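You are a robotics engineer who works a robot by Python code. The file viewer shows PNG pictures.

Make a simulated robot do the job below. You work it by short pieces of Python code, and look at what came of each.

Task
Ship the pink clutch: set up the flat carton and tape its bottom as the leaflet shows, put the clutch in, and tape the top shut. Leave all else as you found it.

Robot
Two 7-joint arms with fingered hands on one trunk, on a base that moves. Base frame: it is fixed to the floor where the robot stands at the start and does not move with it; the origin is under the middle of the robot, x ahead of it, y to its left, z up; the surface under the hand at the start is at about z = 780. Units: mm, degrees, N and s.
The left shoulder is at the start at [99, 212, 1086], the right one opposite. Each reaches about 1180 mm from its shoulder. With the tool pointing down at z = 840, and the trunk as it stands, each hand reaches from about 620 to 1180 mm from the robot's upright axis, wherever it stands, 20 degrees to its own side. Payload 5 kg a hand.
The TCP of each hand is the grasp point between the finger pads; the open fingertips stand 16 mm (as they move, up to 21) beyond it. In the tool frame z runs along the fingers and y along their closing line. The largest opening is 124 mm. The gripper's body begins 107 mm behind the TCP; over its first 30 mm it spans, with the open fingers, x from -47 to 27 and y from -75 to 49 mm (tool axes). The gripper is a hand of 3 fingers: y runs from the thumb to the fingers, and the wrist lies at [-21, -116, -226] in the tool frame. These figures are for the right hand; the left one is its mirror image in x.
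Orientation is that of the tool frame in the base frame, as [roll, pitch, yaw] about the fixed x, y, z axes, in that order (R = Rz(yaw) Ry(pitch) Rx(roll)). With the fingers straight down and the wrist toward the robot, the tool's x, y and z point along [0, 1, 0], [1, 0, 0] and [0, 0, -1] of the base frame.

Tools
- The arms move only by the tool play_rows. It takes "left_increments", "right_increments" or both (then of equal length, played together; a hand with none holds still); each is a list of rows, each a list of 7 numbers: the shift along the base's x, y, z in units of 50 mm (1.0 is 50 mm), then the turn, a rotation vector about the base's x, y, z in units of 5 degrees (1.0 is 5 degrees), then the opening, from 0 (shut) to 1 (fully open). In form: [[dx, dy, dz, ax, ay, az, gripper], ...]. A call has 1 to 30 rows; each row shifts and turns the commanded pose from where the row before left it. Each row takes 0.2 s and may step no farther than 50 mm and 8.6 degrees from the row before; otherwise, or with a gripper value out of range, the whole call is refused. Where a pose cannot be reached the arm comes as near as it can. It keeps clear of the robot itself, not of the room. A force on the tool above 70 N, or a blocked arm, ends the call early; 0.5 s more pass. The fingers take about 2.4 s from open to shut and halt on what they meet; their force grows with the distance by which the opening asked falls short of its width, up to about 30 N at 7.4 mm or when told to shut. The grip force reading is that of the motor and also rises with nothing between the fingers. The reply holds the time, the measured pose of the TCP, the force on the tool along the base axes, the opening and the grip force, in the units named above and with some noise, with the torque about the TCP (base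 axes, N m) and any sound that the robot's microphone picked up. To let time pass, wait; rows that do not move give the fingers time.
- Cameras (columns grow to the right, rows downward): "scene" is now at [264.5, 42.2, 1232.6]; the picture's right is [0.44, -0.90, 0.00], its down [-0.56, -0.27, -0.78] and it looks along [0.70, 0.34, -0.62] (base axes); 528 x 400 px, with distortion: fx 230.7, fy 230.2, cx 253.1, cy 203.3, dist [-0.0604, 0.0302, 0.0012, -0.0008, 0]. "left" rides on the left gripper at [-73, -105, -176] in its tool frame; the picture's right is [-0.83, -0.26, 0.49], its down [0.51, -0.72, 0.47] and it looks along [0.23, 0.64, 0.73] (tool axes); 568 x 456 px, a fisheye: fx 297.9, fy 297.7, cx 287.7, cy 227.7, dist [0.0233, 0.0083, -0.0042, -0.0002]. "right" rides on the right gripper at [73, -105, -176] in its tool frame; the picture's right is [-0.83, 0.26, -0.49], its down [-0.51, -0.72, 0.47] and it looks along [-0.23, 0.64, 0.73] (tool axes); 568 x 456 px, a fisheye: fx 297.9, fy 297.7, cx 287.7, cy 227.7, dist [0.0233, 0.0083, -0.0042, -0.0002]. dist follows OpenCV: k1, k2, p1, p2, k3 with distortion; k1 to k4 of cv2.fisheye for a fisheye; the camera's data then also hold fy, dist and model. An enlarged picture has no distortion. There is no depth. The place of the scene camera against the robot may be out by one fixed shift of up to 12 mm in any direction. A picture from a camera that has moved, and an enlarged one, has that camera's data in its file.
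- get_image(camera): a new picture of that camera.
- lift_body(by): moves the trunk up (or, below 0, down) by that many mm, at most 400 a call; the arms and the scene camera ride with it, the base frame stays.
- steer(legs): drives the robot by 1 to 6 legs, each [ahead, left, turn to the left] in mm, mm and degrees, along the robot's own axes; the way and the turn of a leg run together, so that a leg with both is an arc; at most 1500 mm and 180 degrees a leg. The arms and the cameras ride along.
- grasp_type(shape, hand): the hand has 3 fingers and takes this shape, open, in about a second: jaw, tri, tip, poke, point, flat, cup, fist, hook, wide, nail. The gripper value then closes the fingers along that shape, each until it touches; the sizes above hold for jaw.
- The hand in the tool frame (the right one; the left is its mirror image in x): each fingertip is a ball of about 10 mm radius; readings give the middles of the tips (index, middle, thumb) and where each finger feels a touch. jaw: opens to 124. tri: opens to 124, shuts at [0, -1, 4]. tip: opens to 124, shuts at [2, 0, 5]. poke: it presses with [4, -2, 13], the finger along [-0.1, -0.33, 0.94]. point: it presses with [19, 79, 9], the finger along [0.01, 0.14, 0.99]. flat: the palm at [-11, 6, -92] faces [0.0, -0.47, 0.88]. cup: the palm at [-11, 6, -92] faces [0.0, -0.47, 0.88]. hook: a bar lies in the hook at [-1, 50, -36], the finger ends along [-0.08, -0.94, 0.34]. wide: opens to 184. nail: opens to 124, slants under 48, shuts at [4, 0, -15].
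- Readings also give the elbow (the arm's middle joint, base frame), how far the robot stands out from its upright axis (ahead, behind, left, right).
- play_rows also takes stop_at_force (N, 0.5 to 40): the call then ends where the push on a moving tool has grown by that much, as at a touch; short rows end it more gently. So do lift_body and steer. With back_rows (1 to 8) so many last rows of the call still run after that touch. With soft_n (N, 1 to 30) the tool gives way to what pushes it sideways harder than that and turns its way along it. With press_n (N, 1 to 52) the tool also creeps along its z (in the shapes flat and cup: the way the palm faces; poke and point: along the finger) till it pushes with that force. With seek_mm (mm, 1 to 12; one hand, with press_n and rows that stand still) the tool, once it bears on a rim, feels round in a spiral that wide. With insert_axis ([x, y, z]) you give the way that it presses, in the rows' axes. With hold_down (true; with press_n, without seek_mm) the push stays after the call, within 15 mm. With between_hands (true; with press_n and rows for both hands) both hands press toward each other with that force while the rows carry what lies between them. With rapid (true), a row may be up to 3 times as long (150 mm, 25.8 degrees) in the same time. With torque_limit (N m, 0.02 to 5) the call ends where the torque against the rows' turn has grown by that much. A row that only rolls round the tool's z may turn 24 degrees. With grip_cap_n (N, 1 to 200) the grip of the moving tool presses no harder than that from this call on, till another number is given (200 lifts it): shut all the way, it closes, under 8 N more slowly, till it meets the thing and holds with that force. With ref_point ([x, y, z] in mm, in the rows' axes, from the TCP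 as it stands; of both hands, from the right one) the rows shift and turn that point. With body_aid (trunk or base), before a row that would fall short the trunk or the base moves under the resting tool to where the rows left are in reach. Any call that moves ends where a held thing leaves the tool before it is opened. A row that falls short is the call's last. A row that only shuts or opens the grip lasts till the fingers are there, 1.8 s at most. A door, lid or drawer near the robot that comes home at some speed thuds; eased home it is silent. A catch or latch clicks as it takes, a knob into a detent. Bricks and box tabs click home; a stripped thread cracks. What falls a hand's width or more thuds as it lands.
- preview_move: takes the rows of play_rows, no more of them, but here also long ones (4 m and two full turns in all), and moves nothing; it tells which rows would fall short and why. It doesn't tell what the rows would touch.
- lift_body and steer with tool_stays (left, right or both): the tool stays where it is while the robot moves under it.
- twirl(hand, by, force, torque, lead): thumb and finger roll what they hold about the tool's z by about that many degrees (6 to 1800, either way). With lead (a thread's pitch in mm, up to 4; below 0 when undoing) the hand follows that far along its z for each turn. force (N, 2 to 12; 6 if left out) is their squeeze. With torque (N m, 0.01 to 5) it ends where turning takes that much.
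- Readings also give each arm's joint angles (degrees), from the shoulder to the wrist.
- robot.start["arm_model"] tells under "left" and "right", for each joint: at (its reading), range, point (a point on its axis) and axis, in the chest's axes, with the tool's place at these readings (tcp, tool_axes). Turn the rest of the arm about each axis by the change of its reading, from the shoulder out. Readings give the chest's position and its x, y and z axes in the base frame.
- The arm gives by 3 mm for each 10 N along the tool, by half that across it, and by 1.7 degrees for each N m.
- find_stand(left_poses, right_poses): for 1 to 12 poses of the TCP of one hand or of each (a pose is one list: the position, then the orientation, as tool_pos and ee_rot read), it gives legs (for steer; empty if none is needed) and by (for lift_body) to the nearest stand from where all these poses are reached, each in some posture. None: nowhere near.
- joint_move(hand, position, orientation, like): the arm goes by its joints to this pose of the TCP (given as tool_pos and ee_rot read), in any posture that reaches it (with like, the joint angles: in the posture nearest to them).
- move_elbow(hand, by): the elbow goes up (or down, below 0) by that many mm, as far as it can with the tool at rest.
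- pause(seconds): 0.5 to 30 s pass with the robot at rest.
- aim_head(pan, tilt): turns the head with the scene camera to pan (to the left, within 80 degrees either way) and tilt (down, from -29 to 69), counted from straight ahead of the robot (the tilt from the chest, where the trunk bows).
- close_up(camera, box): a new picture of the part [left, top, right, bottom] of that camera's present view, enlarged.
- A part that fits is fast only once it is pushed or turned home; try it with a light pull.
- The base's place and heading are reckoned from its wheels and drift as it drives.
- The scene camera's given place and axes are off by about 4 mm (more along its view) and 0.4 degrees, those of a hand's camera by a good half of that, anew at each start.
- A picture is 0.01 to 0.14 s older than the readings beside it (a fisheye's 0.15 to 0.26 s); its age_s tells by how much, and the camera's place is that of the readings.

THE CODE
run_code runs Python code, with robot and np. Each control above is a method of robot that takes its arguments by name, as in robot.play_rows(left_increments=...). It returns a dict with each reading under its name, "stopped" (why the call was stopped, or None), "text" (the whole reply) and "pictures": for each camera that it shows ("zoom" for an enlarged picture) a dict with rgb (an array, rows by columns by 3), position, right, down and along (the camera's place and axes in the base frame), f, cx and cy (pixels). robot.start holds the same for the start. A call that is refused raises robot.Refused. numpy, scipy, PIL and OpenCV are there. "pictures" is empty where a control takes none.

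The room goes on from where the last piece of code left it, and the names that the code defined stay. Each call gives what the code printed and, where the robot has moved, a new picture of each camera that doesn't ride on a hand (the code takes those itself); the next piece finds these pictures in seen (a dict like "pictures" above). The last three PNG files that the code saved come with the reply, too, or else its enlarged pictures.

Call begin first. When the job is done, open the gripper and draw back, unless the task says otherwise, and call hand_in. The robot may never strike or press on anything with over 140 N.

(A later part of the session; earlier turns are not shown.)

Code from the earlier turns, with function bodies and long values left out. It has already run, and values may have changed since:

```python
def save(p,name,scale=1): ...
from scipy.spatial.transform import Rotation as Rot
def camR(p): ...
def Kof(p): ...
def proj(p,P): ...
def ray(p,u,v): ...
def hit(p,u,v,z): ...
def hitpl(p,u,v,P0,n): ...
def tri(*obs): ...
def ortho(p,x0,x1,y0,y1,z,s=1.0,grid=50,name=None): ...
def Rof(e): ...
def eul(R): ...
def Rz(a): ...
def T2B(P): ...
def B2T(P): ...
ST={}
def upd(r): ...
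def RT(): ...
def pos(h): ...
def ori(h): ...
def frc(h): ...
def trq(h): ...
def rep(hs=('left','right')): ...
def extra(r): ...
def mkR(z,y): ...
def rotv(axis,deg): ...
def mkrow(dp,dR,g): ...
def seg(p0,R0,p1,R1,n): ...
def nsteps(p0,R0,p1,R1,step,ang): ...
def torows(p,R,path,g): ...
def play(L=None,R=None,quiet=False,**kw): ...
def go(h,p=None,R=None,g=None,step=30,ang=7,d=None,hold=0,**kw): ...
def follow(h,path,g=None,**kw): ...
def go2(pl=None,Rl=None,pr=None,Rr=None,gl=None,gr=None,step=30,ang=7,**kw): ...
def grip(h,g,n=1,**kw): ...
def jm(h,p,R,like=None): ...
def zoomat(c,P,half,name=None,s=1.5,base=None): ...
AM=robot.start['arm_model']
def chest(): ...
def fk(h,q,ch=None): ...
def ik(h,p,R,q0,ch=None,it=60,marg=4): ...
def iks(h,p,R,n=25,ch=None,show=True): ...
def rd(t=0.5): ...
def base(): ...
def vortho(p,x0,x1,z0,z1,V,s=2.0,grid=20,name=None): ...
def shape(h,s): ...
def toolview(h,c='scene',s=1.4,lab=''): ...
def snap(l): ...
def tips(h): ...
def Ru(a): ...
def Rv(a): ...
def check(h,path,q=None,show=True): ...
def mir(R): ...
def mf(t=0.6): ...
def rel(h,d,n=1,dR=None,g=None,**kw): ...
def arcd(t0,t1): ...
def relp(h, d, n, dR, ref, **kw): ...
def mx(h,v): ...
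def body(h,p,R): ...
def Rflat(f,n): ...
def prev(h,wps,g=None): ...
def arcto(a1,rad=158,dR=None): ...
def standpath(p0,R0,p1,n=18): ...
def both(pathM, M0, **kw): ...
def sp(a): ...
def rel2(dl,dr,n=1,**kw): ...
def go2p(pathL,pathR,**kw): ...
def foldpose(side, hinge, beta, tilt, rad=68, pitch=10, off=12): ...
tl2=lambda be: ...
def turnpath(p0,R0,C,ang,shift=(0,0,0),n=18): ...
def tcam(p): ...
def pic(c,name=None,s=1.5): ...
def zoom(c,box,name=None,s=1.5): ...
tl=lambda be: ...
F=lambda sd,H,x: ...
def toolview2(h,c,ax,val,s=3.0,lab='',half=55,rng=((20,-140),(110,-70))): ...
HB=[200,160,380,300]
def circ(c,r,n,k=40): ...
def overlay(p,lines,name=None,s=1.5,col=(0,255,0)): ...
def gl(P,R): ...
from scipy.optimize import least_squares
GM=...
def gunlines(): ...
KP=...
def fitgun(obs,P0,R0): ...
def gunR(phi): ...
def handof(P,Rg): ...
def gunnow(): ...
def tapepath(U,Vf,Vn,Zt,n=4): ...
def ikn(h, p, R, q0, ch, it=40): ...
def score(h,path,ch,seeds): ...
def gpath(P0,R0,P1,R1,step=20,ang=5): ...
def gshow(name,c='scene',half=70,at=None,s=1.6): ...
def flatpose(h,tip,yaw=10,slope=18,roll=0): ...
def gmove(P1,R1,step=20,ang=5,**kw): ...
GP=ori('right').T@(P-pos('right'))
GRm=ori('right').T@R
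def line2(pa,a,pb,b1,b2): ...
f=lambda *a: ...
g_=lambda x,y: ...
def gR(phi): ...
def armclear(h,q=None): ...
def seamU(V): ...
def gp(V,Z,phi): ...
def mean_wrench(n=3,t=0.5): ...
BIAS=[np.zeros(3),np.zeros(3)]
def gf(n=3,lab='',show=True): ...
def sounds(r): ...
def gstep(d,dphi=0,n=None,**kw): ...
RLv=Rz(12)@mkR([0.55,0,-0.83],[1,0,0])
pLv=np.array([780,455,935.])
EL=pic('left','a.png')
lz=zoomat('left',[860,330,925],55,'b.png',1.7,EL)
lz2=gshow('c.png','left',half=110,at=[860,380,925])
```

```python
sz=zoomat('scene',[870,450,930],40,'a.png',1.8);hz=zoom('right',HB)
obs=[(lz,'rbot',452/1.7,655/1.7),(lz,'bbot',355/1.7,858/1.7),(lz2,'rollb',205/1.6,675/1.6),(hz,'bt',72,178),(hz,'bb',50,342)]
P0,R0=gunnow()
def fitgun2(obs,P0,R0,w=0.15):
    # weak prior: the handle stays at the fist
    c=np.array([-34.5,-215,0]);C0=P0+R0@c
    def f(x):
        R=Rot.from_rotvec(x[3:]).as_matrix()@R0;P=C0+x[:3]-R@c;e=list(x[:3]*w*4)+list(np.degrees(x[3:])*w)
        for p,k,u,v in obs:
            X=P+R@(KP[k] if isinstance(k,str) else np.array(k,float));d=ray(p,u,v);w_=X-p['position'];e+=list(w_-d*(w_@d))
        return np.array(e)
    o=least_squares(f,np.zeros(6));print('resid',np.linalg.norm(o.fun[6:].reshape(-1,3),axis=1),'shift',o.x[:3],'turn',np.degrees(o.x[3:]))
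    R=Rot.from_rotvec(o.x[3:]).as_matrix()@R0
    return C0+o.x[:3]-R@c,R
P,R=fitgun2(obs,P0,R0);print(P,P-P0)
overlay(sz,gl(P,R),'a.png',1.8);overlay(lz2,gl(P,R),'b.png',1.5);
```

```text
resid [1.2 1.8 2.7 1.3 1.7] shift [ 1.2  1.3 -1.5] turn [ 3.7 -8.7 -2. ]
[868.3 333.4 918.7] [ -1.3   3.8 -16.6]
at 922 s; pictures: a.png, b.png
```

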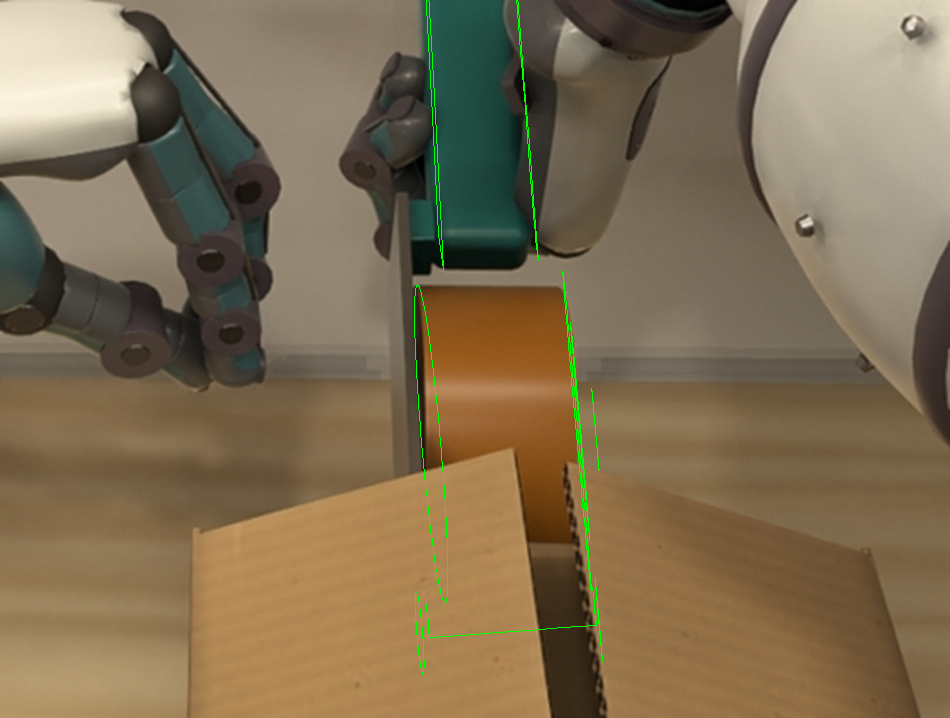

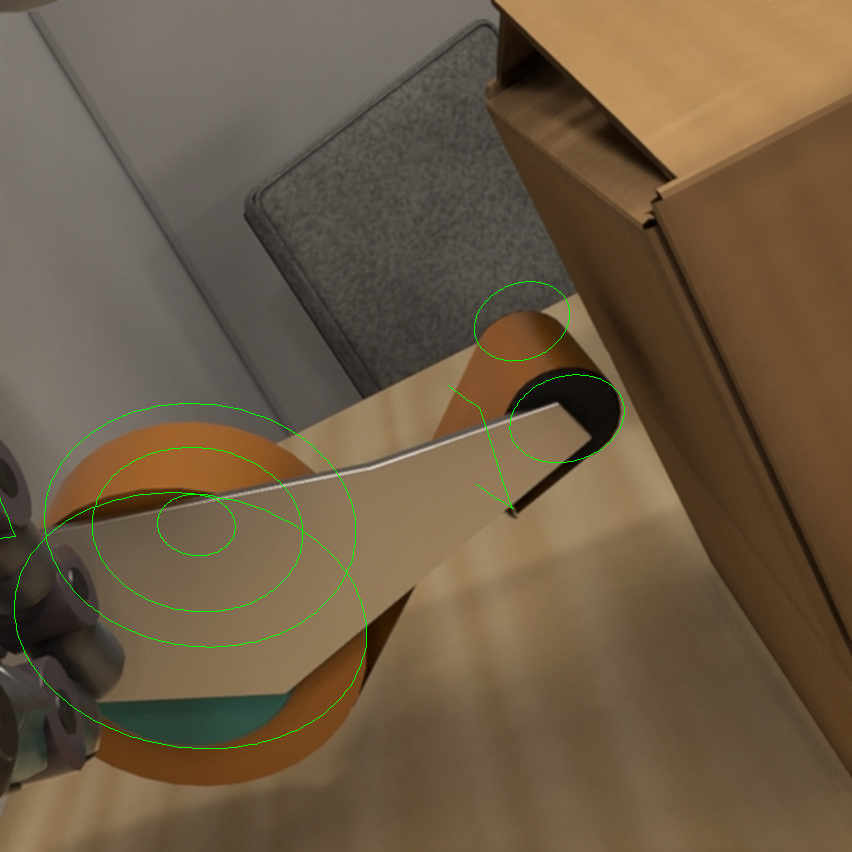

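```python
CI=dict(rollb=(GM['roll'],-24,53),rollt=(GM['roll'],24,53),rb=(np.zeros(3),-26,12),rt=(np.zeros(3),26,12))
def fitgun3(obs,cobs,P0,R0,w=0.15):
    c=np.array([-34.5,-215,0]);C0=P0+R0@c
    def f(x):
        R=Rot.from_rotvec(x[3:]).as_matrix()@R0;P=C0+x[:3]-R@c;e=list(x[:3]*w*3)+list(np.degrees(x[3:])*w)
        for p,k,u,v in obs:
            X=P+R@(KP[k] if isinstance(k,str) else np.array(k,float));d=ray(p,u,v);w_=X-p['position'];e+=list(w_-d*(w_@d))
        for p,k,sc,pts in cobs:
            cc,n,r=CI[k];C=P+circ(cc,r,n,360)@R.T-p['position']
            for u,v in pts:
                d=ray(p,u/sc,v/sc);D=np.linalg.norm(C-np.outer(C@d,d),axis=1);e.append(D.min())
        return np.array(e)
    o=least_squares(f,np.zeros(6),diff_step=None,x_scale=[1,1,1,.01,.01,.01]);k=6+3*len(obs)
    print('resid',np.linalg.norm(o.fun[6:k].reshape(-1,3),axis=1),o.fun[k:],'shift',o.x[:3],'turn',np.degrees(o.x[3:]))
    R=Rot.from_rotvec(o.x[3:]).as_matrix()@R0
    return C0+o.x[:3]-R@c,R
def setgun(P,R):
    global GP,GRm
    GP=ori('right').T@(P-pos('right'));GRm=ori('right').T@R;print('GP',GP,'GR',np.round(GRm,2).tolist())
obs=[(lz,'bbot',355/1.7,858/1.7),(sz,'p1',395/1.8,193/1.8),(hz,'bt',72,178),(hz,'bb',50,342)]
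cobs=[(lz2,'rollb',1.6,[(220,838),(330,795),(385,730),(110,810),(230,521),(100,538)]),(lz2,'rollt',1.6,[(200,450),(110,475),(290,468)]),(lz,'rb',1.7,[(571,640),(470,553),(345,630),(520,725)]),(lz,'rt',1.7,[(385,437),(305,467)])]
Rs_=rotv([1,0,0],5)@R0;c_=np.array([-34.5,-215,0]);P,R=fitgun3(obs,cobs,P0+R0@c_-Rs_@c_,Rs_);print(P,P-P0,R.round(2))
overlay(sz,gl(P,R),'a.png',1.8);overlay(lz2,gl(P,R),'b.png',1.5);
```

```text
resid [1.3 0.9 1.6 1.8] [0.8 1.4 0.8 0.2 0.8 1.7 0.4 0.5 0.6 0.2 0.6 0.1 0.2 0.2 0.4] shift [-0.4  2.3 -2.1] turn [0.1 0.9 0.7]
[871.3 335.1 914.2] [  1.7   5.4 -21.1] [[ 0.  -0.   1. ]
 [-0.4 -0.9 -0. ]
 [ 0.9 -0.4 -0. ]]
at 922 s; pictures: a.png, b.png
```

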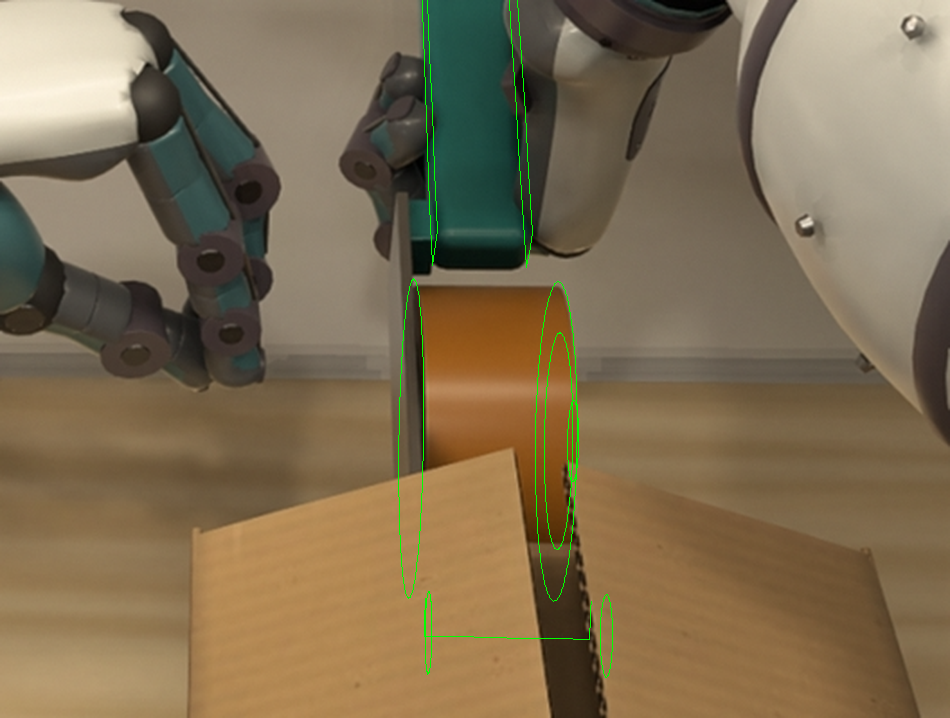

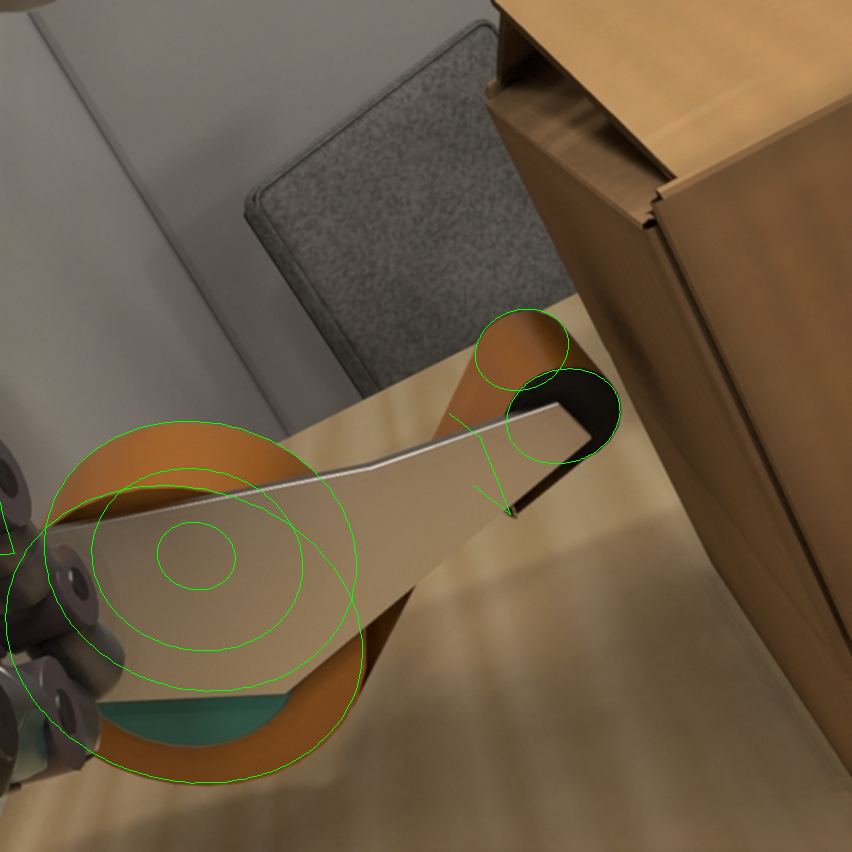

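```python
import time, inspect
setgun(P,R)
```

```text
GP [-205.3   33.5 -146.5] GR [[-0.11, -0.93, 0.35], [-0.86, 0.27, 0.44], [-0.5, -0.26, -0.82]]
at 922 s; pictures: none, as the robot has not moved
```

```python
s=pic('scene','s.png',2)
l=pic('left','l.png',1.8)
r_=pic('right','r.png',1.8)
print(gunnow(), base(), pos('left'), pos('right'))
print(KP, HB)
```

```text
(array([871.3, 335.1, 914.2]), array([[ 0. , -0. ,  1. ],
       [-0.4, -0.9, -0. ],
       [ 0.9, -0.4, -0. ]])) [ 766.2 -473.8   89.6] [780.8 457.3 936.1] [814.  581.9 937.5]
{'hub': array([ -59.5, -104. ,   30. ]), 'rtop': array([ 0.,  0., 26.]), 'rbot': array([  0.,   0., -26.]), 'butt': array([ -34.5, -291.5,    0. ]), 'bt': array([ -24.5, -291.5,   16. ]), 'bb': array([ -24.5, -291.5,  -16. ]), 'btip': array([-25., -12.,  25.]), 'bbot': array([-25., -12., -25.]), 'p1': array([ -24., -178.,  -30.]), 'p2': array([ -74., -178.,  -30.]), 'rollb': array([ -59.5, -104. ,  -24. ])} [200, 160, 380, 300]
at 922 s; pictures: s.png, l.png, r.png
```

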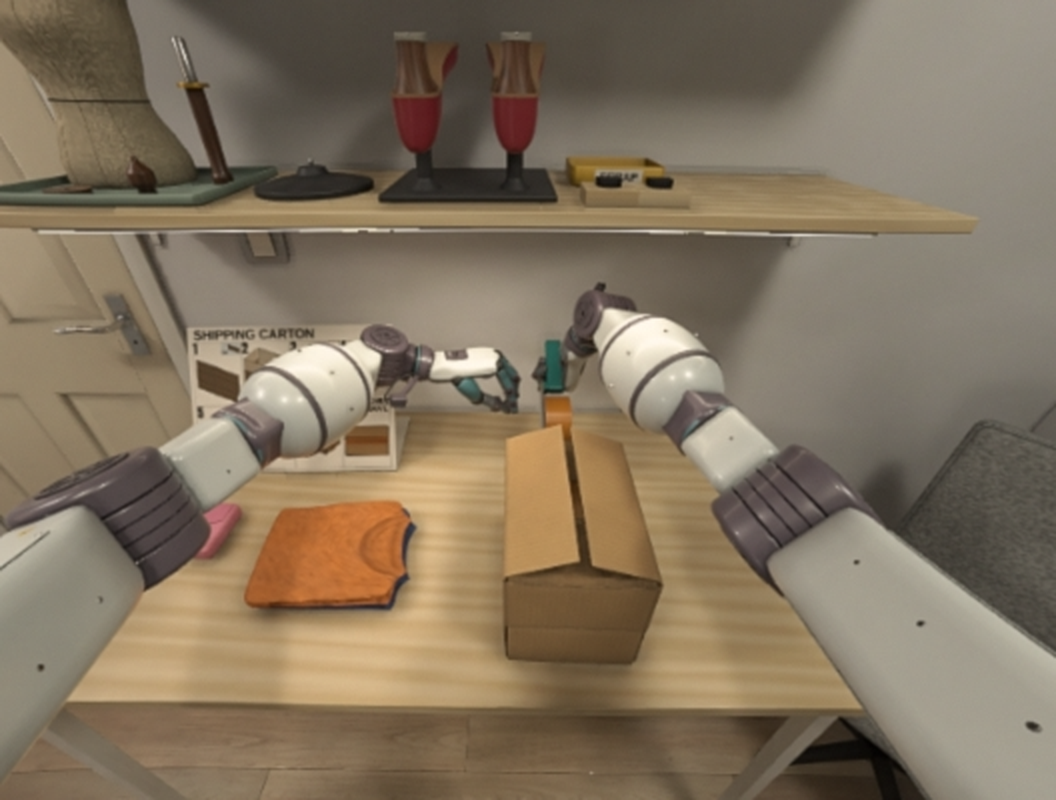

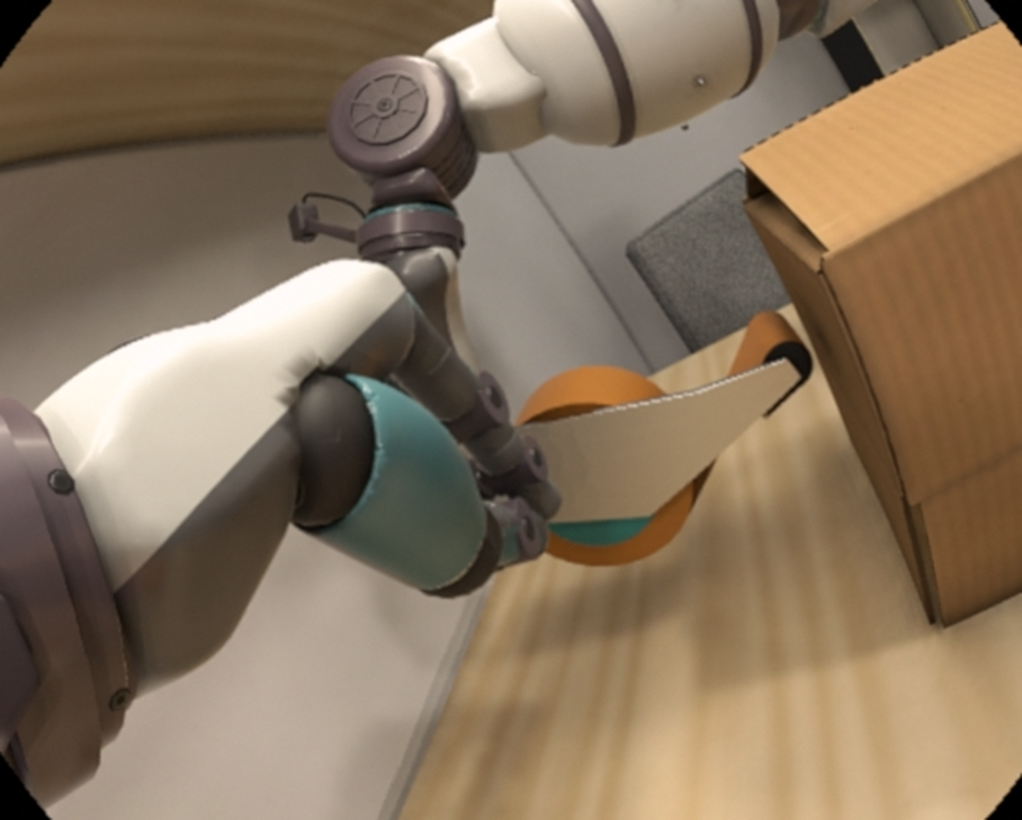

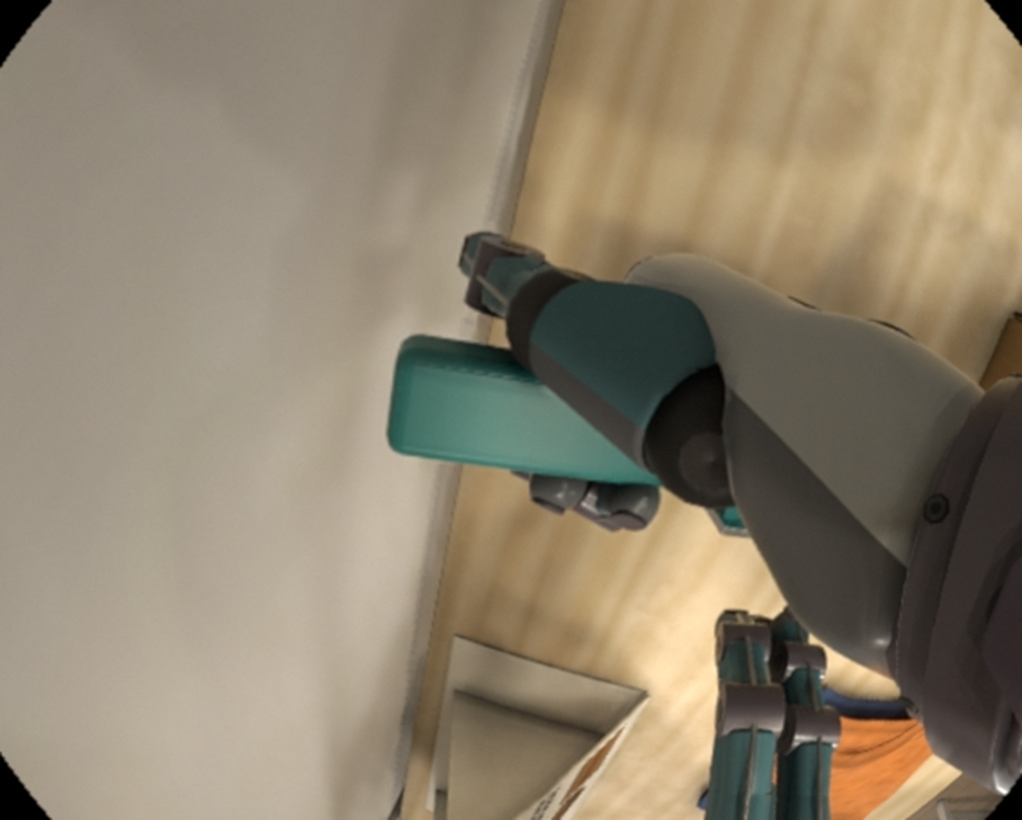

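```python
P,R=gunnow()
z=zoomat('left',P+R@[-20,-30,0],70,'z1.png',1.8)
z2=zoomat('left',P+R@[-40,-80,0],130,'z2.png',1.8)
```

```text
at 922 s; pictures: z1.png, z2.png
```

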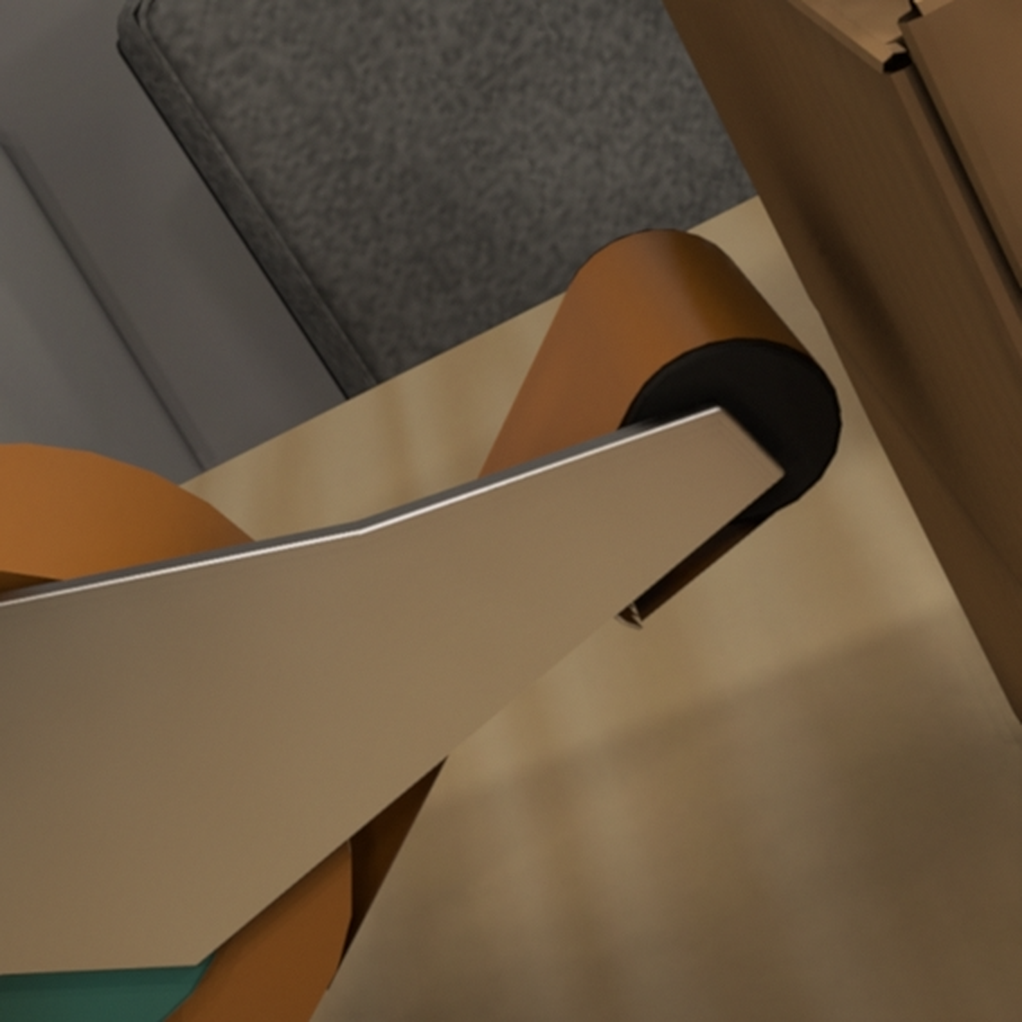

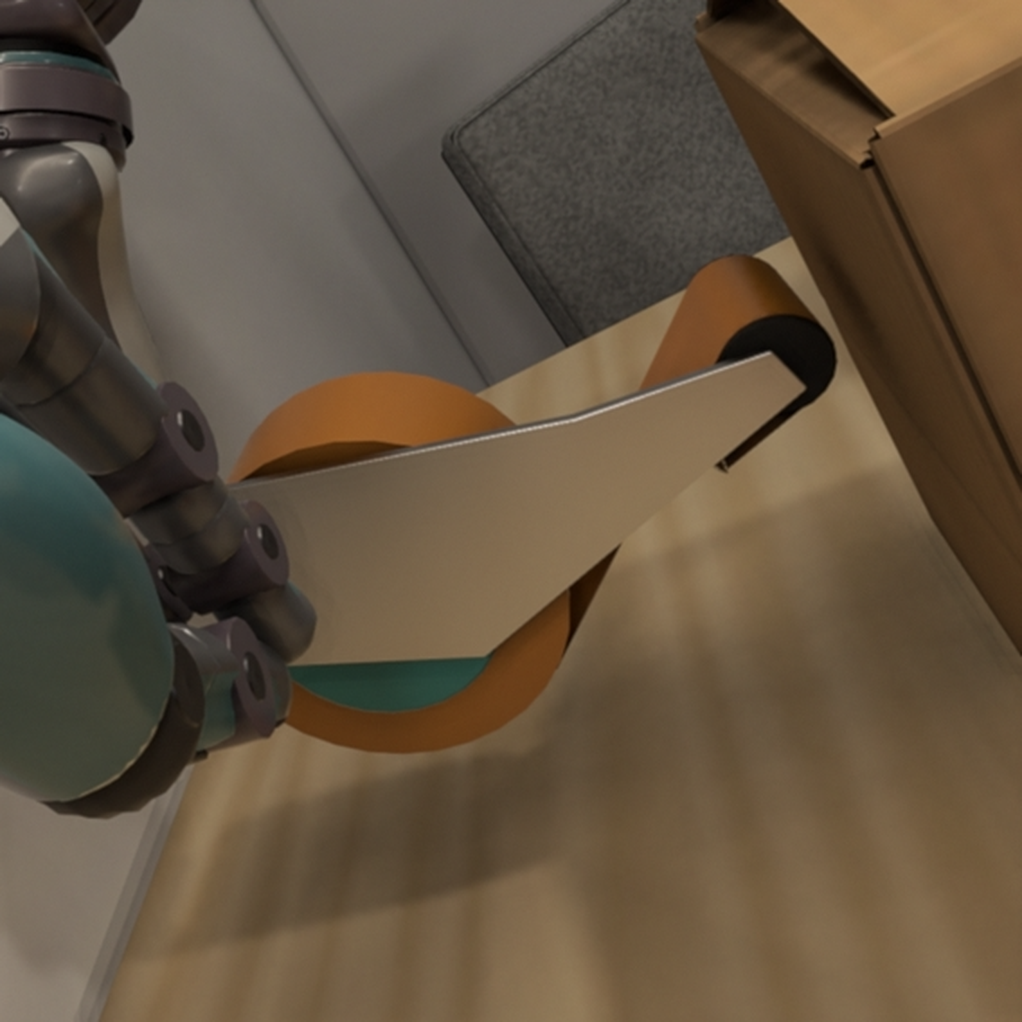

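```python
ch=chest();print(ch)
q0=np.array(ST['right_joint angles']);print(q0, AM['right']['range'])
for dV in (0,40,80,120):
  for dz in (0,-100):
    c=(ch[0]+[0,dV,dz],ch[1]);q=q0.copy();s=''
    for phi in (70,80,90,95,100,105):
        p,R_=gp(323,924,phi);q,e,m,pts=ikn('right',p,R_,q,c)
        s+=' | %d e%.0f m%.0f'%(phi,e,m)
    print(dV,dz,s,q.round(),pts[3].round(),pts[5].round())
for phi in (90,100,105):
    p,R_=gp(323,924,phi);print(phi,'tcp',p,'wrist',p+R_@[-21,-116,-226],'cam',p+R_@[73,-105,-176],'tips',[(p+R_@np.array(t)).round().tolist() for t in ST['right_fingertips']])
print(ST['right_fingertips'])
```

```text
(array([ 770.4, -430.8, 1283.2]), array([[ 0. , -1. ,  0. ],
       [ 0.9,  0. ,  0.4],
       [-0.4,  0. ,  0.9]]))
[ 89.3  11.1 -43.4  42.1  59.8 -66.7 124.3] [[-66.0, 170.0], [-23.0, 147.0], [-147.0, 147.0], [2.0, 144.0], [-164.0, 164.0], [-115.0, 115.0], [-172.0, 172.0]]
0 0  | 70 e0 m35 | 80 e0 m23 | 90 e30 m0 | 95 e47 m0 | 100 e62 m0 | 105 e76 m0 [ 98.  -2. -46.   2.  67. -85. 117.] [ 941.   52. 1167.] [ 941.  474. 1032.]
0 -100  | 70 e0 m36 | 80 e0 m32 | 90 e11 m0 | 95 e26 m0 | 100 e40 m0 | 105 e52 m0 [104.  -2. -51.   2.  73. -90. 119.] [ 941.   60. 1114.] [ 944.  494. 1025.]
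40 0  | 70 e0 m38 | 80 e0 m35 | 90 e0 m27 | 95 e1 m7 | 100 e20 m0 | 105 e34 m0 [ 97.  -2. -48.   2.  70. -85. 116.] [ 940.   91. 1163.] [ 942.  512. 1024.]
40 -100  | 70 e0 m35 | 80 e0 m33 | 90 e0 m31 | 95 e0 m29 | 100 e0 m17 | 105 e12 m19 [ 99.   6. -61.  21.  84. -91. 128.] [1002.   94. 1071.] [ 942.  530. 1020.]
80 0  | 70 e0 m36 | 80 e0 m33 | 90 e0 m32 | 95 e0 m32 | 100 e0 m31 | 105 e0 m22 [ 92.   7. -61.  24.  84. -86. 128.] [1016.  116. 1112.] [ 942.  543. 1018.]
80 -100  | 70 e0 m31 | 80 e0 m30 | 90 e0 m30 | 95 e0 m31 | 100 e0 m30 | 105 e0 m27 [ 98.  15. -73.  39.  97. -88. 138.] [1075.  122. 1059.] [ 942.  543. 1018.]
120 0  | 70 e0 m33 | 80 e0 m29 | 90 e0 m28 | 95 e0 m30 | 100 e0 m31 | 105 e0 m31 [ 88.  17. -67.  46.  89. -84. 139.] [1095.  133. 1087.] [ 942.  543. 1018.]
120 -100  | 70 e0 m28 | 80 e0 m27 | 90 e0 m25 | 95 e0 m25 | 100 e0 m26 | 105 e0 m27 [ 98.  22. -78.  54. 101. -84. 145.] [1134.  146. 1057.] [ 942.  543. 1018.]
90 tcp [815.5 562.3 856.9] wrist [ 941.4  511.3 1072.6] cam [ 941.8  608.6 1028. ] tips [[852.0, 560.0, 891.0], [851.0, 536.0, 896.0], [910.0, 590.0, 825.0]]
100 tcp [815.  547.1 816.7] wrist [ 942.2  534.2 1037.2] cam [942.2 622.3 976.4] tips [[852.0, 551.0, 850.0], [851.0, 528.0, 859.0], [909.0, 568.0, 780.0]]
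105 tcp [814.6 536.9 797.8] wrist [ 942.5  543.3 1018.2] cam [942.3 625.7 949.9] tips [[851.0, 544.0, 830.0], [851.0, 522.0, 842.0], [908.0, 555.0, 759.0]]
[[8.8, -12.6, -47.1], [-14.0, -10.6, -56.2], [64.8, 60.0, -52.9]]
at 922 s; pictures: none, as the robot has not moved
```

```python
r=rd(0.5);print(r['text'])
r=upd(robot.steer(legs=[[70,0,0]],tool_stays='both'));extra(r);print(base(),pos('left'),pos('right'),gunnow()[0],ST['right_joint angles'],ST['left_joint angles'])
```

```text
clock: 923.0
left_tool_pos: [1326.2, 251.2, 936.1]
left_ee_rot: [146.4, -0.3, 85.3]
left_force: [-0.7, 0.0, 0.4]
left_mean force: [0.24, -0.49, 0.27]
left_torque: [-0.03, -0.03, 0.02]
left_finger_gap: 0.0
left_grip_force: 19.8
left_shape: jaw
left_fingertips: [[-10.5, 3.7, 4.5], [15.0, 2.2, 3.7], [-0.4, -6.4, 1.8]]
left_joint angles: [91.4, 22.2, -68.9, 48.6, 136.2, -54.5, -82.3]
left_elbow: [846.6, -67.6, 1112.3]
right_tool_pos: [1394.0, 360.9, 937.5]
right_ee_rot: [-112.3, -13.3, 50.5]
right_force: [0.4, -0.4, -4.3]
right_mean force: [0.49, 0.24, -4.34]
right_torque: [0.56, 0.06, -0.01]
right_finger_gap: 5.4
right_grip_force: 30.4
right_shape: hook
right_fingertips: [[8.8, -12.6, -47.1], [-14.0, -10.6, -56.2], [64.8, 60.0, -52.9]]
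right_touch: [[11.1, -10.1, -52.3], [-12.2, -7.0, -60.6], [30.4, -5.2, -81.1]]
right_joint angles: [89.3, 11.1, -43.4, 42.1, 59.8, -66.7, 124.3]
right_elbow: [1462.8, -240.1, 1104.4]
trunk travel left (down, up): [-467.0, 97.0]
robot x, y, heading: [1043.8, -636.2, 72.8]
stands out: [1110.0, 260.0, 451.0, 372.0]
chest position: [1060.3, -596.2, 1283.2]
chest axes: [[0.2688, 0.8735, -0.4059], [-0.9558, 0.2941, 0.0], [0.1194, 0.3879, 0.9139]]
head pan, tilt: [-0.1, 35.1]
   >> right_touch: [[10.6, -9.6, -51.4], [-12.0, -7.3, -61.0], [30.9, -5.1, -80.9]]
[ 771.1 -403.9   89.5] [782.4 458.3 932.5] [817.2 581.4 935.9] [873.2 334.3 912.4] [81.3, 19.4, -44.3, 64.8, 57.8, -70.8, 136.0] [88.3, 31.7, -71.5, 68.4, 135.1, -45.2, -75.9]
at 925 s; pictures: scene
```

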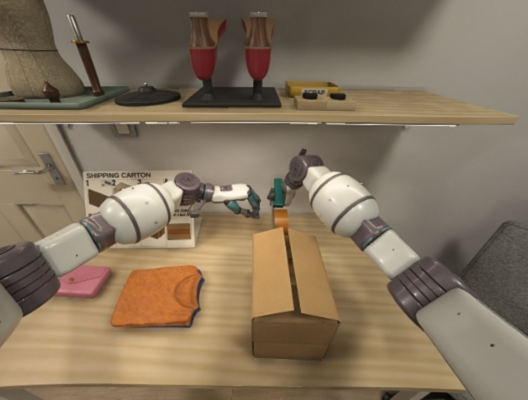

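```python
go('left',d=[-15,0,0],quiet=True)
r=gmove([seamU(335),337,925],gR(92),step=10,ang=3);print(r['stopped'],gunnow()[0],pos('right'),ST['right_joint angles'])
CN=np.array([[773,55],[955,45.5],[961,305],[778,314]],float)
def boxlines(CN,z0=780,z1=971,zm=870):
    L=[[list(c)+[z] for c in list(CN)+[CN[0]]] for z in (z0,z1,zm)]+[[list(c)+[z0],list(c)+[z1]] for c in CN]
    return [np.array(l,float) for l in L]
z=zoomat('scene',[866,150,900],80);overlay(z,boxlines(CN),'a.png',1.6)
P,R=gunnow();z=zoomat('left',P+R@[-20,-50,0],170);overlay(z,gl(P,R)+boxlines(CN),'b.png',1.8)
z=zoom('right',HB,'c.png',1.2)
gf(4)
```

```text
>> right_touch: [[11.2, -9.9, -51.9], [-12.2, -7.5, -61.2], [30.2, -5.5, -81.3]]
   >> right joints allow a turn about the tool's z of: [10.0, -110.0]
None [871.  335.8 923.7] [817.2 572.9 848.7] [88.0, 9.2, -44.0, 36.3, 64.2, -82.8, 128.9]
 roller [870.9 336.1 924.1] phi 91.9 Fv -0.3 Fz 0.0 raw [ 0.4 -0.2  0.5] T [0.04, -0.0, 0.0] L [-0.2  0.1 -0.6] tips [-13.0, -47.0, -11.0, -56.0]
at 930 s; pictures: scene, a.png, b.png, c.png
```

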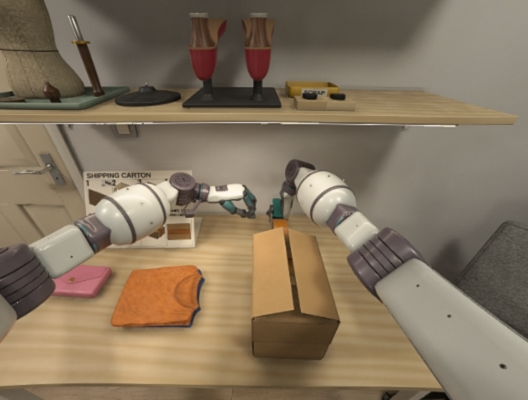

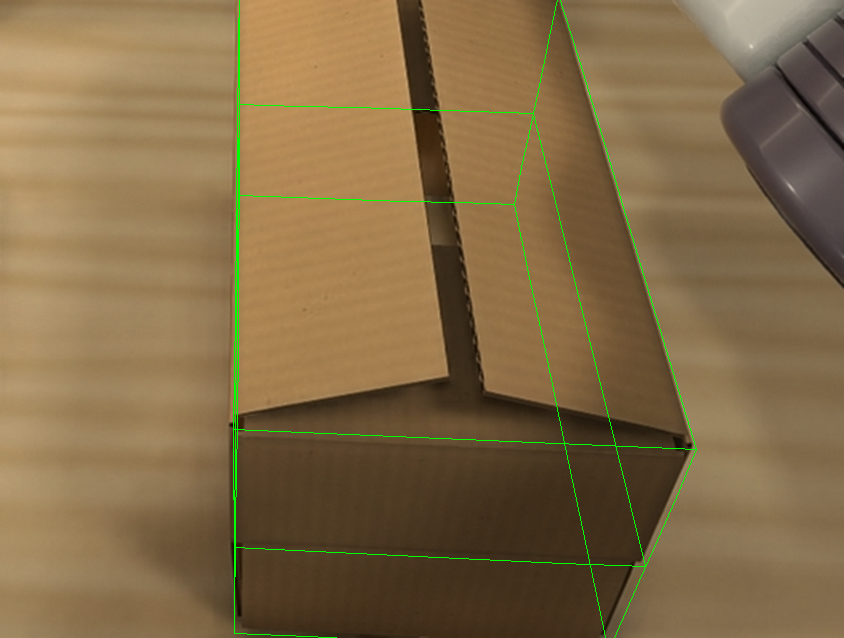

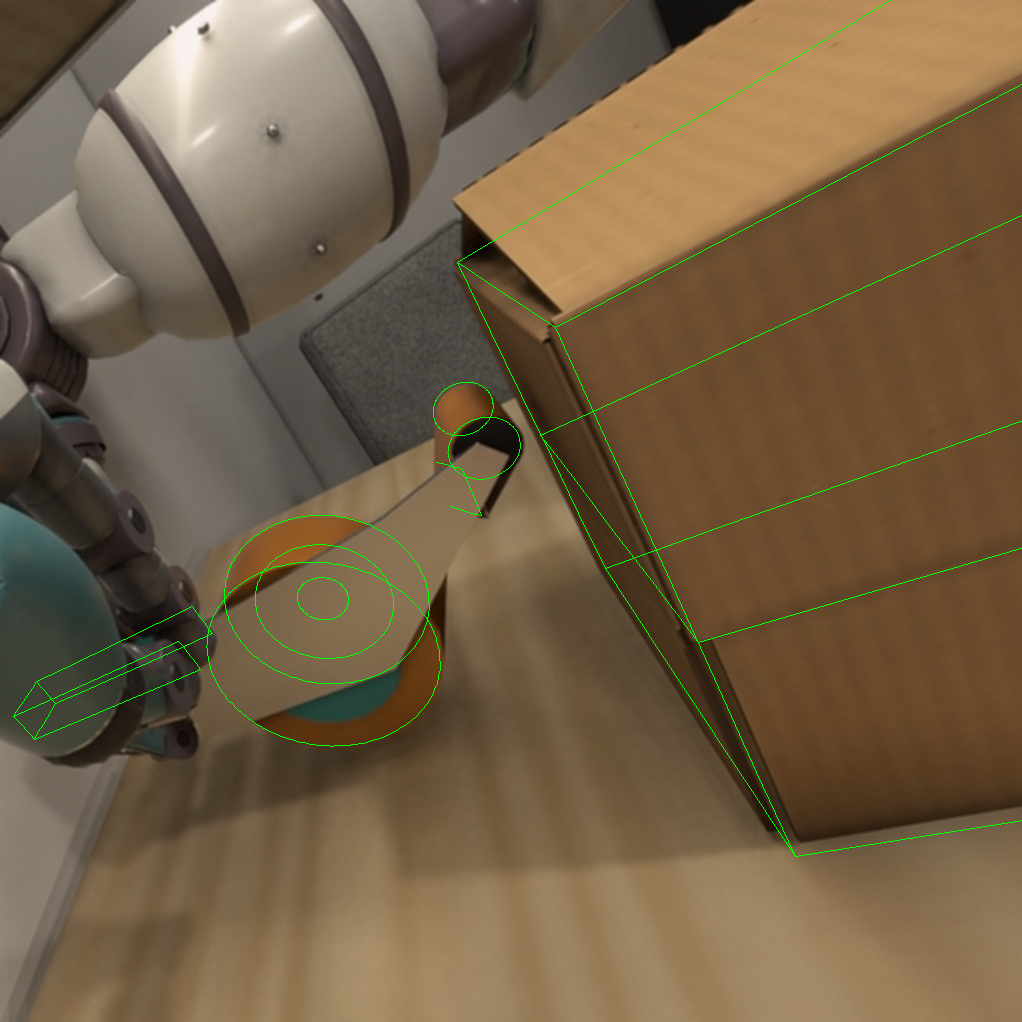

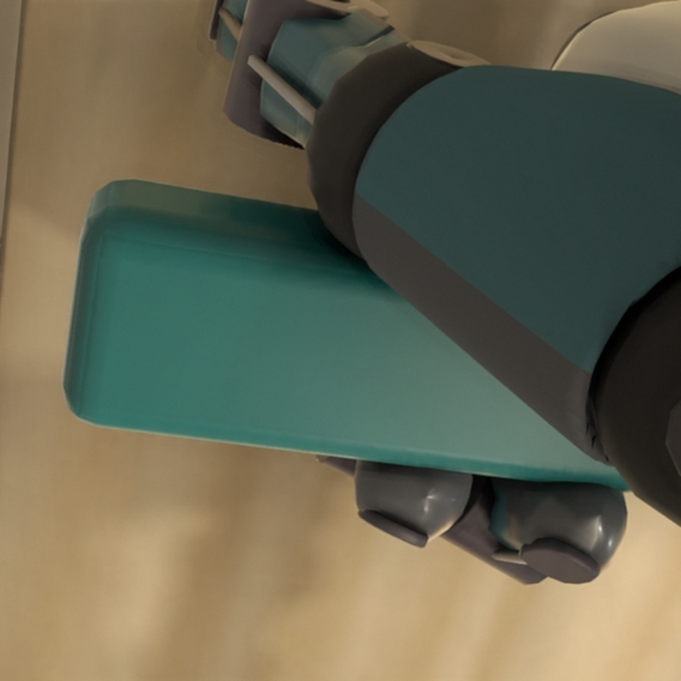

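```python
p1,R1=flatpose('left',[873,215,1030],yaw=0,slope=19)
print(p1,body('left',p1,R1))
path=seg(pos('left'),ori('left'),np.array([715,320,1060.]),ori('left'),6)
path+=seg(path[-1][0],path[-1][1],p1+[-60,0,30],R1,12)
check('left',path)
r=go('left',[715,320,1060.],quiet=True);print(r['stopped'],pos('left'))
r=go('left',p1+[-60,0,30],R1,quiet=True);print(r['stopped'],pos('left'),ST['left_joint angles'],B2T(ST['left_elbow']))
shape('left','flat')
r=go('left',p1,R1,quiet=True);print(r['stopped'],pos('left'),tips('left'))
s=pic('scene','s.png',2)
```

```text
[760.8 200.  962.3] {'cam': array([ 600.,  127., 1089.]), 'wrist': array([ 572.,  221., 1132.]), 'heel': array([ 617.,  200., 1073.]), 'thumbbase': array([ 691.,  195., 1005.]), 'knuckle': array([ 759.,  200., 1064.])}
check left err 0.1 margin 29 q [ 95.  58. -81. 112. 123. -45. -56.] elbow [ 176.  -66. 1189.]
None [ 715.2  322.  1060.3]
None [699.7 198.5 992.7] [95.3, 58.0, -81.0, 112.3, 123.2, -44.8, -56.3] [ 176.1  -67.  1191.1]
None [762.5 199.2 960.9] [[ 862.6  182.8 1031.6]
 [ 876.5  214.3 1029.6]
 [ 805.7  148.6 1040.1]]
at 937 s; pictures: scene, s.png
```

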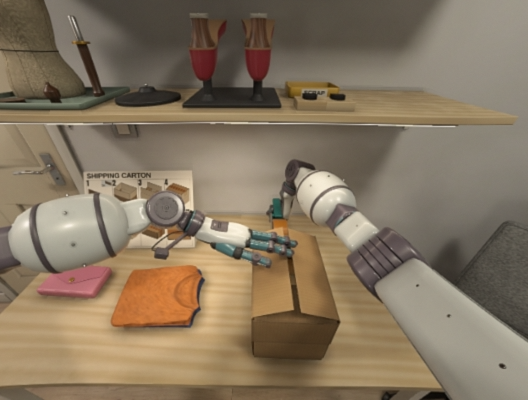

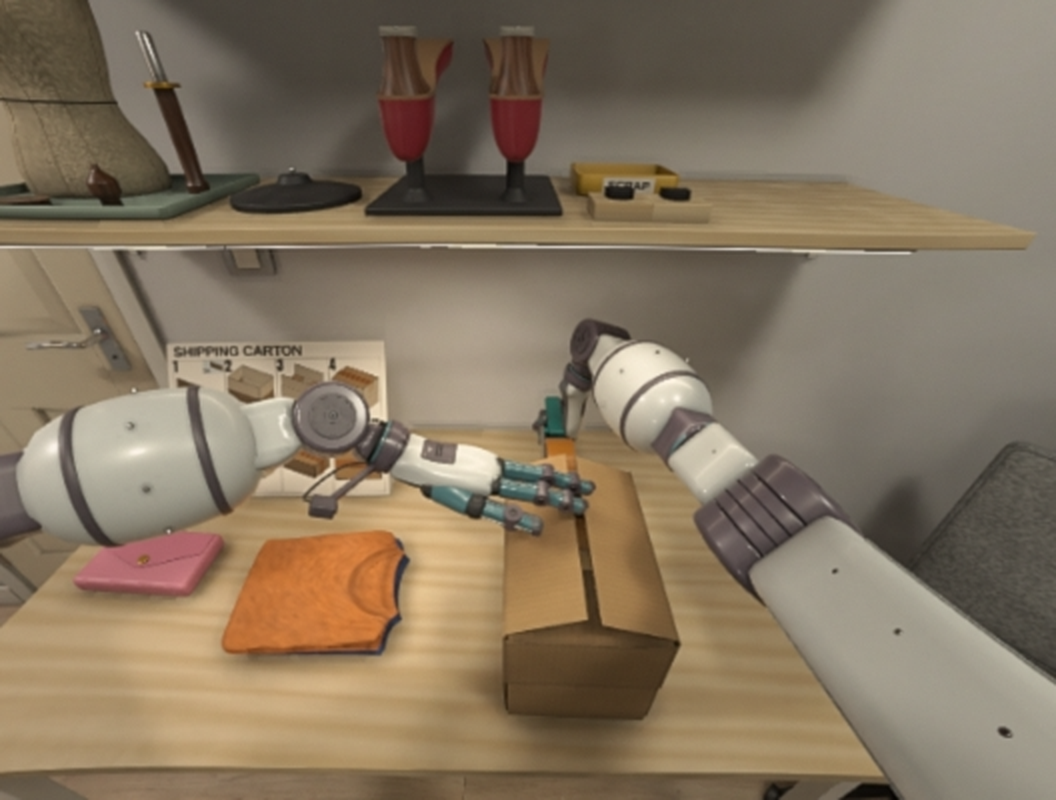

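```python
go('left',d=[4,0,-12],quiet=True)
r=rel('left',[0,0,-50],14,stop_at_force=12,quiet=True);print(r['stopped'],tips('left'),mf('left') if 0 else frc('left'))
r=rd(0.5);print(frc('left'),ST.get('left_mean force'),ST.get('left_touch'))
z=zoomat('scene',[866,200,960],60,'a.png',1.6)
```

```text
None [[866.  182.4 981.3]
 [880.  213.8 983.1]
 [808.2 148.1 985.6]] [ 0.5 -0.6 11.5]
[ 0.9 -0.7 11.4] [0.7, -0.74, 11.02] [[-16.1, 114.2, -25.6], [15.4, 130.1, -19.3], None]
at 942 s; pictures: scene, a.png
```

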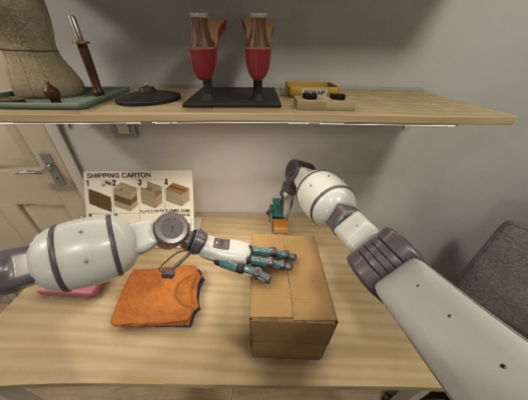

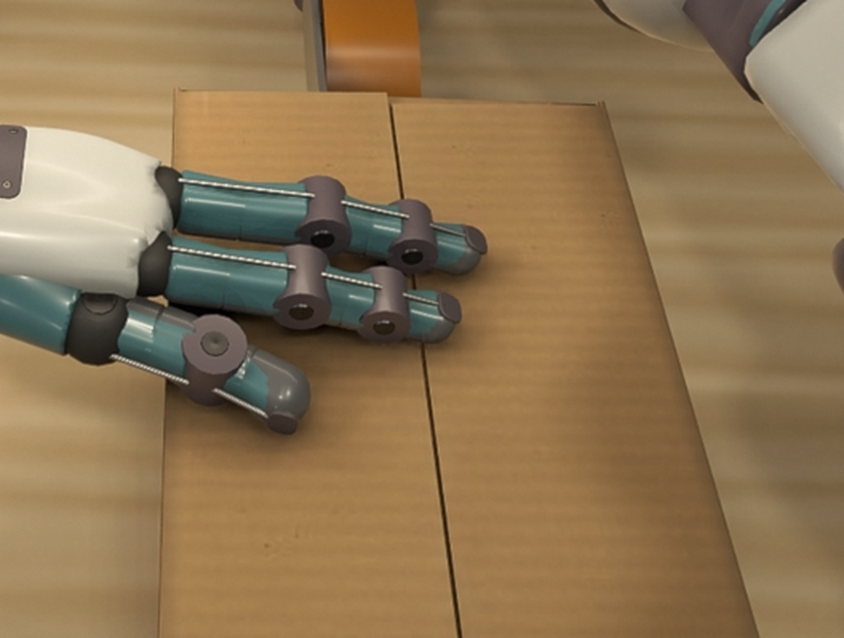

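```python
for i in range(2):
    r=rel('left',[0,0,-2],1,quiet=True);r=rd(0.5);print(tips('left')[:,2],RT().T@np.array(ST['left_mean force']))
print(BIAS)
x,Fr,Tr=gf(8);BIAS[1]=BIAS[1]+Tr;BIAS[0]=BIAS[0]+Fr*0.8;gf(4)
for i in range(5):
    gstep([0,-3,0]);x,_,_=gf(2)
    if x[0]>1.2:break
```

```text
[979.  979.8 984.3] [ 1.6 -0.3 14.6]
[980.2 980.9 985.2] [ 1.8 -0.5 16.3]
[array([0., 0., 0.]), array([-0.1,  0. , -0. ])]
 roller [869.7 335.3 926.1] phi 91.9 Fv -0.2 Fz -0.0 raw [-0.3 -0.1  0.3] T [0.03, -0.02, -0.0] L [ 1.4 -0.2 16.5] tips [-13.0, -47.0, -11.0, -56.0]
 roller [870.2 335.3 925.7] phi 91.8 Fv 0.6 Fz -0.2 raw [ 0.4  0.5 -0.4] T [0.0, 0.01, -0.0] L [ 0.5 -0.1 16.1] tips [-13.0, -47.0, -11.0, -56.0]
 roller [870.5 332.5 925.5] phi 91.8 Fv 0.0 Fz 0.0 raw [ 0.   0.  -0.1] T [-0.02, 0.0, 0.03] L [ 1.8  0.5 16.8] tips [-13.0, -47.0, -11.0, -56.0]
 roller [870.6 330.  925.1] phi 91.9 Fv 0.1 Fz -0.1 raw [ 0.9  0.1 -0.2] T [0.02, 0.01, 0.02] L [ 1.1 -0.6 16.7] tips [-13.0, -47.0, -11.0, -56.0]
 roller [870.5 327.5 924.9] phi 92.0 Fv 0.2 Fz -0.2 raw [0.3 0.4 0.2] T [0.04, 0.01, -0.0] L [ 1.3  0.6 17.6] tips [-13.0, -47.0, -11.0, -56.0]
   >> heard: rip
 roller [872.9 326.1 926.8] phi 92.4 Fv 6.6 Fz -0.8 raw [ 0.1  6.6 -0.8] T [-0.32, 0.04, 0.22] L [ 2.  -1.  16.8] tips [-13.0, -47.0, -11.0, -56.0]
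at 958 s; pictures: scene
```

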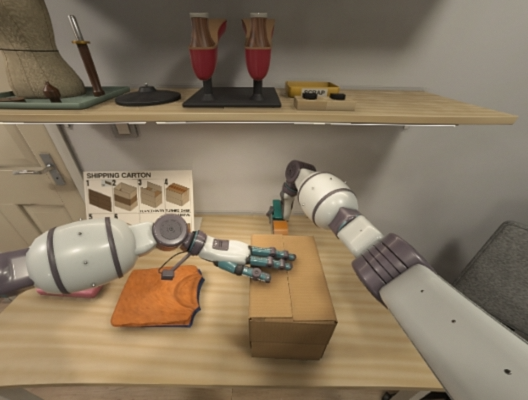

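```python
gf(3)
for i in range(4):
    gstep([0,-0.3,3]);x,Fr,Tr=gf(2)
    if x[1]<-3 or x[0]<3 or x[0]>13:break
z=zoom('right',HB,'c.png',1.2)
```

```text
roller [872.8 326.  926.9] phi 92.4 Fv 6.2 Fz -0.6 raw [-0.3  6.2 -0.3] T [-0.31, 0.04, 0.24] L [ 1.8 -0.9 16.6] tips [-13.0, -47.0, -11.0, -56.0]
 roller [873.  326.  929.1] phi 92.4 Fv 5.9 Fz -0.7 raw [ 0.6  5.8 -1. ] T [-0.29, 0.04, 0.26] L [ 0.6 -1.4 16.4] tips [-13.0, -47.0, -11.0, -56.0]
 roller [873.8 325.6 933.4] phi 92.5 Fv 8.0 Fz -1.0 raw [ 0.5  8.  -0.9] T [-0.38, 0.08, 0.42] L [ 0.4 -1.7 17.6] tips [-13.0, -47.0, -11.0, -56.0]
 roller [873.3 325.5 936.3] phi 92.6 Fv 8.7 Fz -1.0 raw [ 0.9  8.7 -1. ] T [-0.43, 0.1, 0.46] L [ 0.5 -1.9 18. ] tips [-13.0, -47.0, -11.0, -56.0]
   >> heard: rip
 roller [873.9 325.2 939.2] phi 92.5 Fv 8.0 Fz -0.9 raw [ 0.9  8.1 -0.6] T [-0.4, 0.09, 0.48] L [ 0.9 -2.5 17.6] tips [-13.0, -47.0, -11.0, -56.0]
at 966 s; pictures: scene, c.png
```

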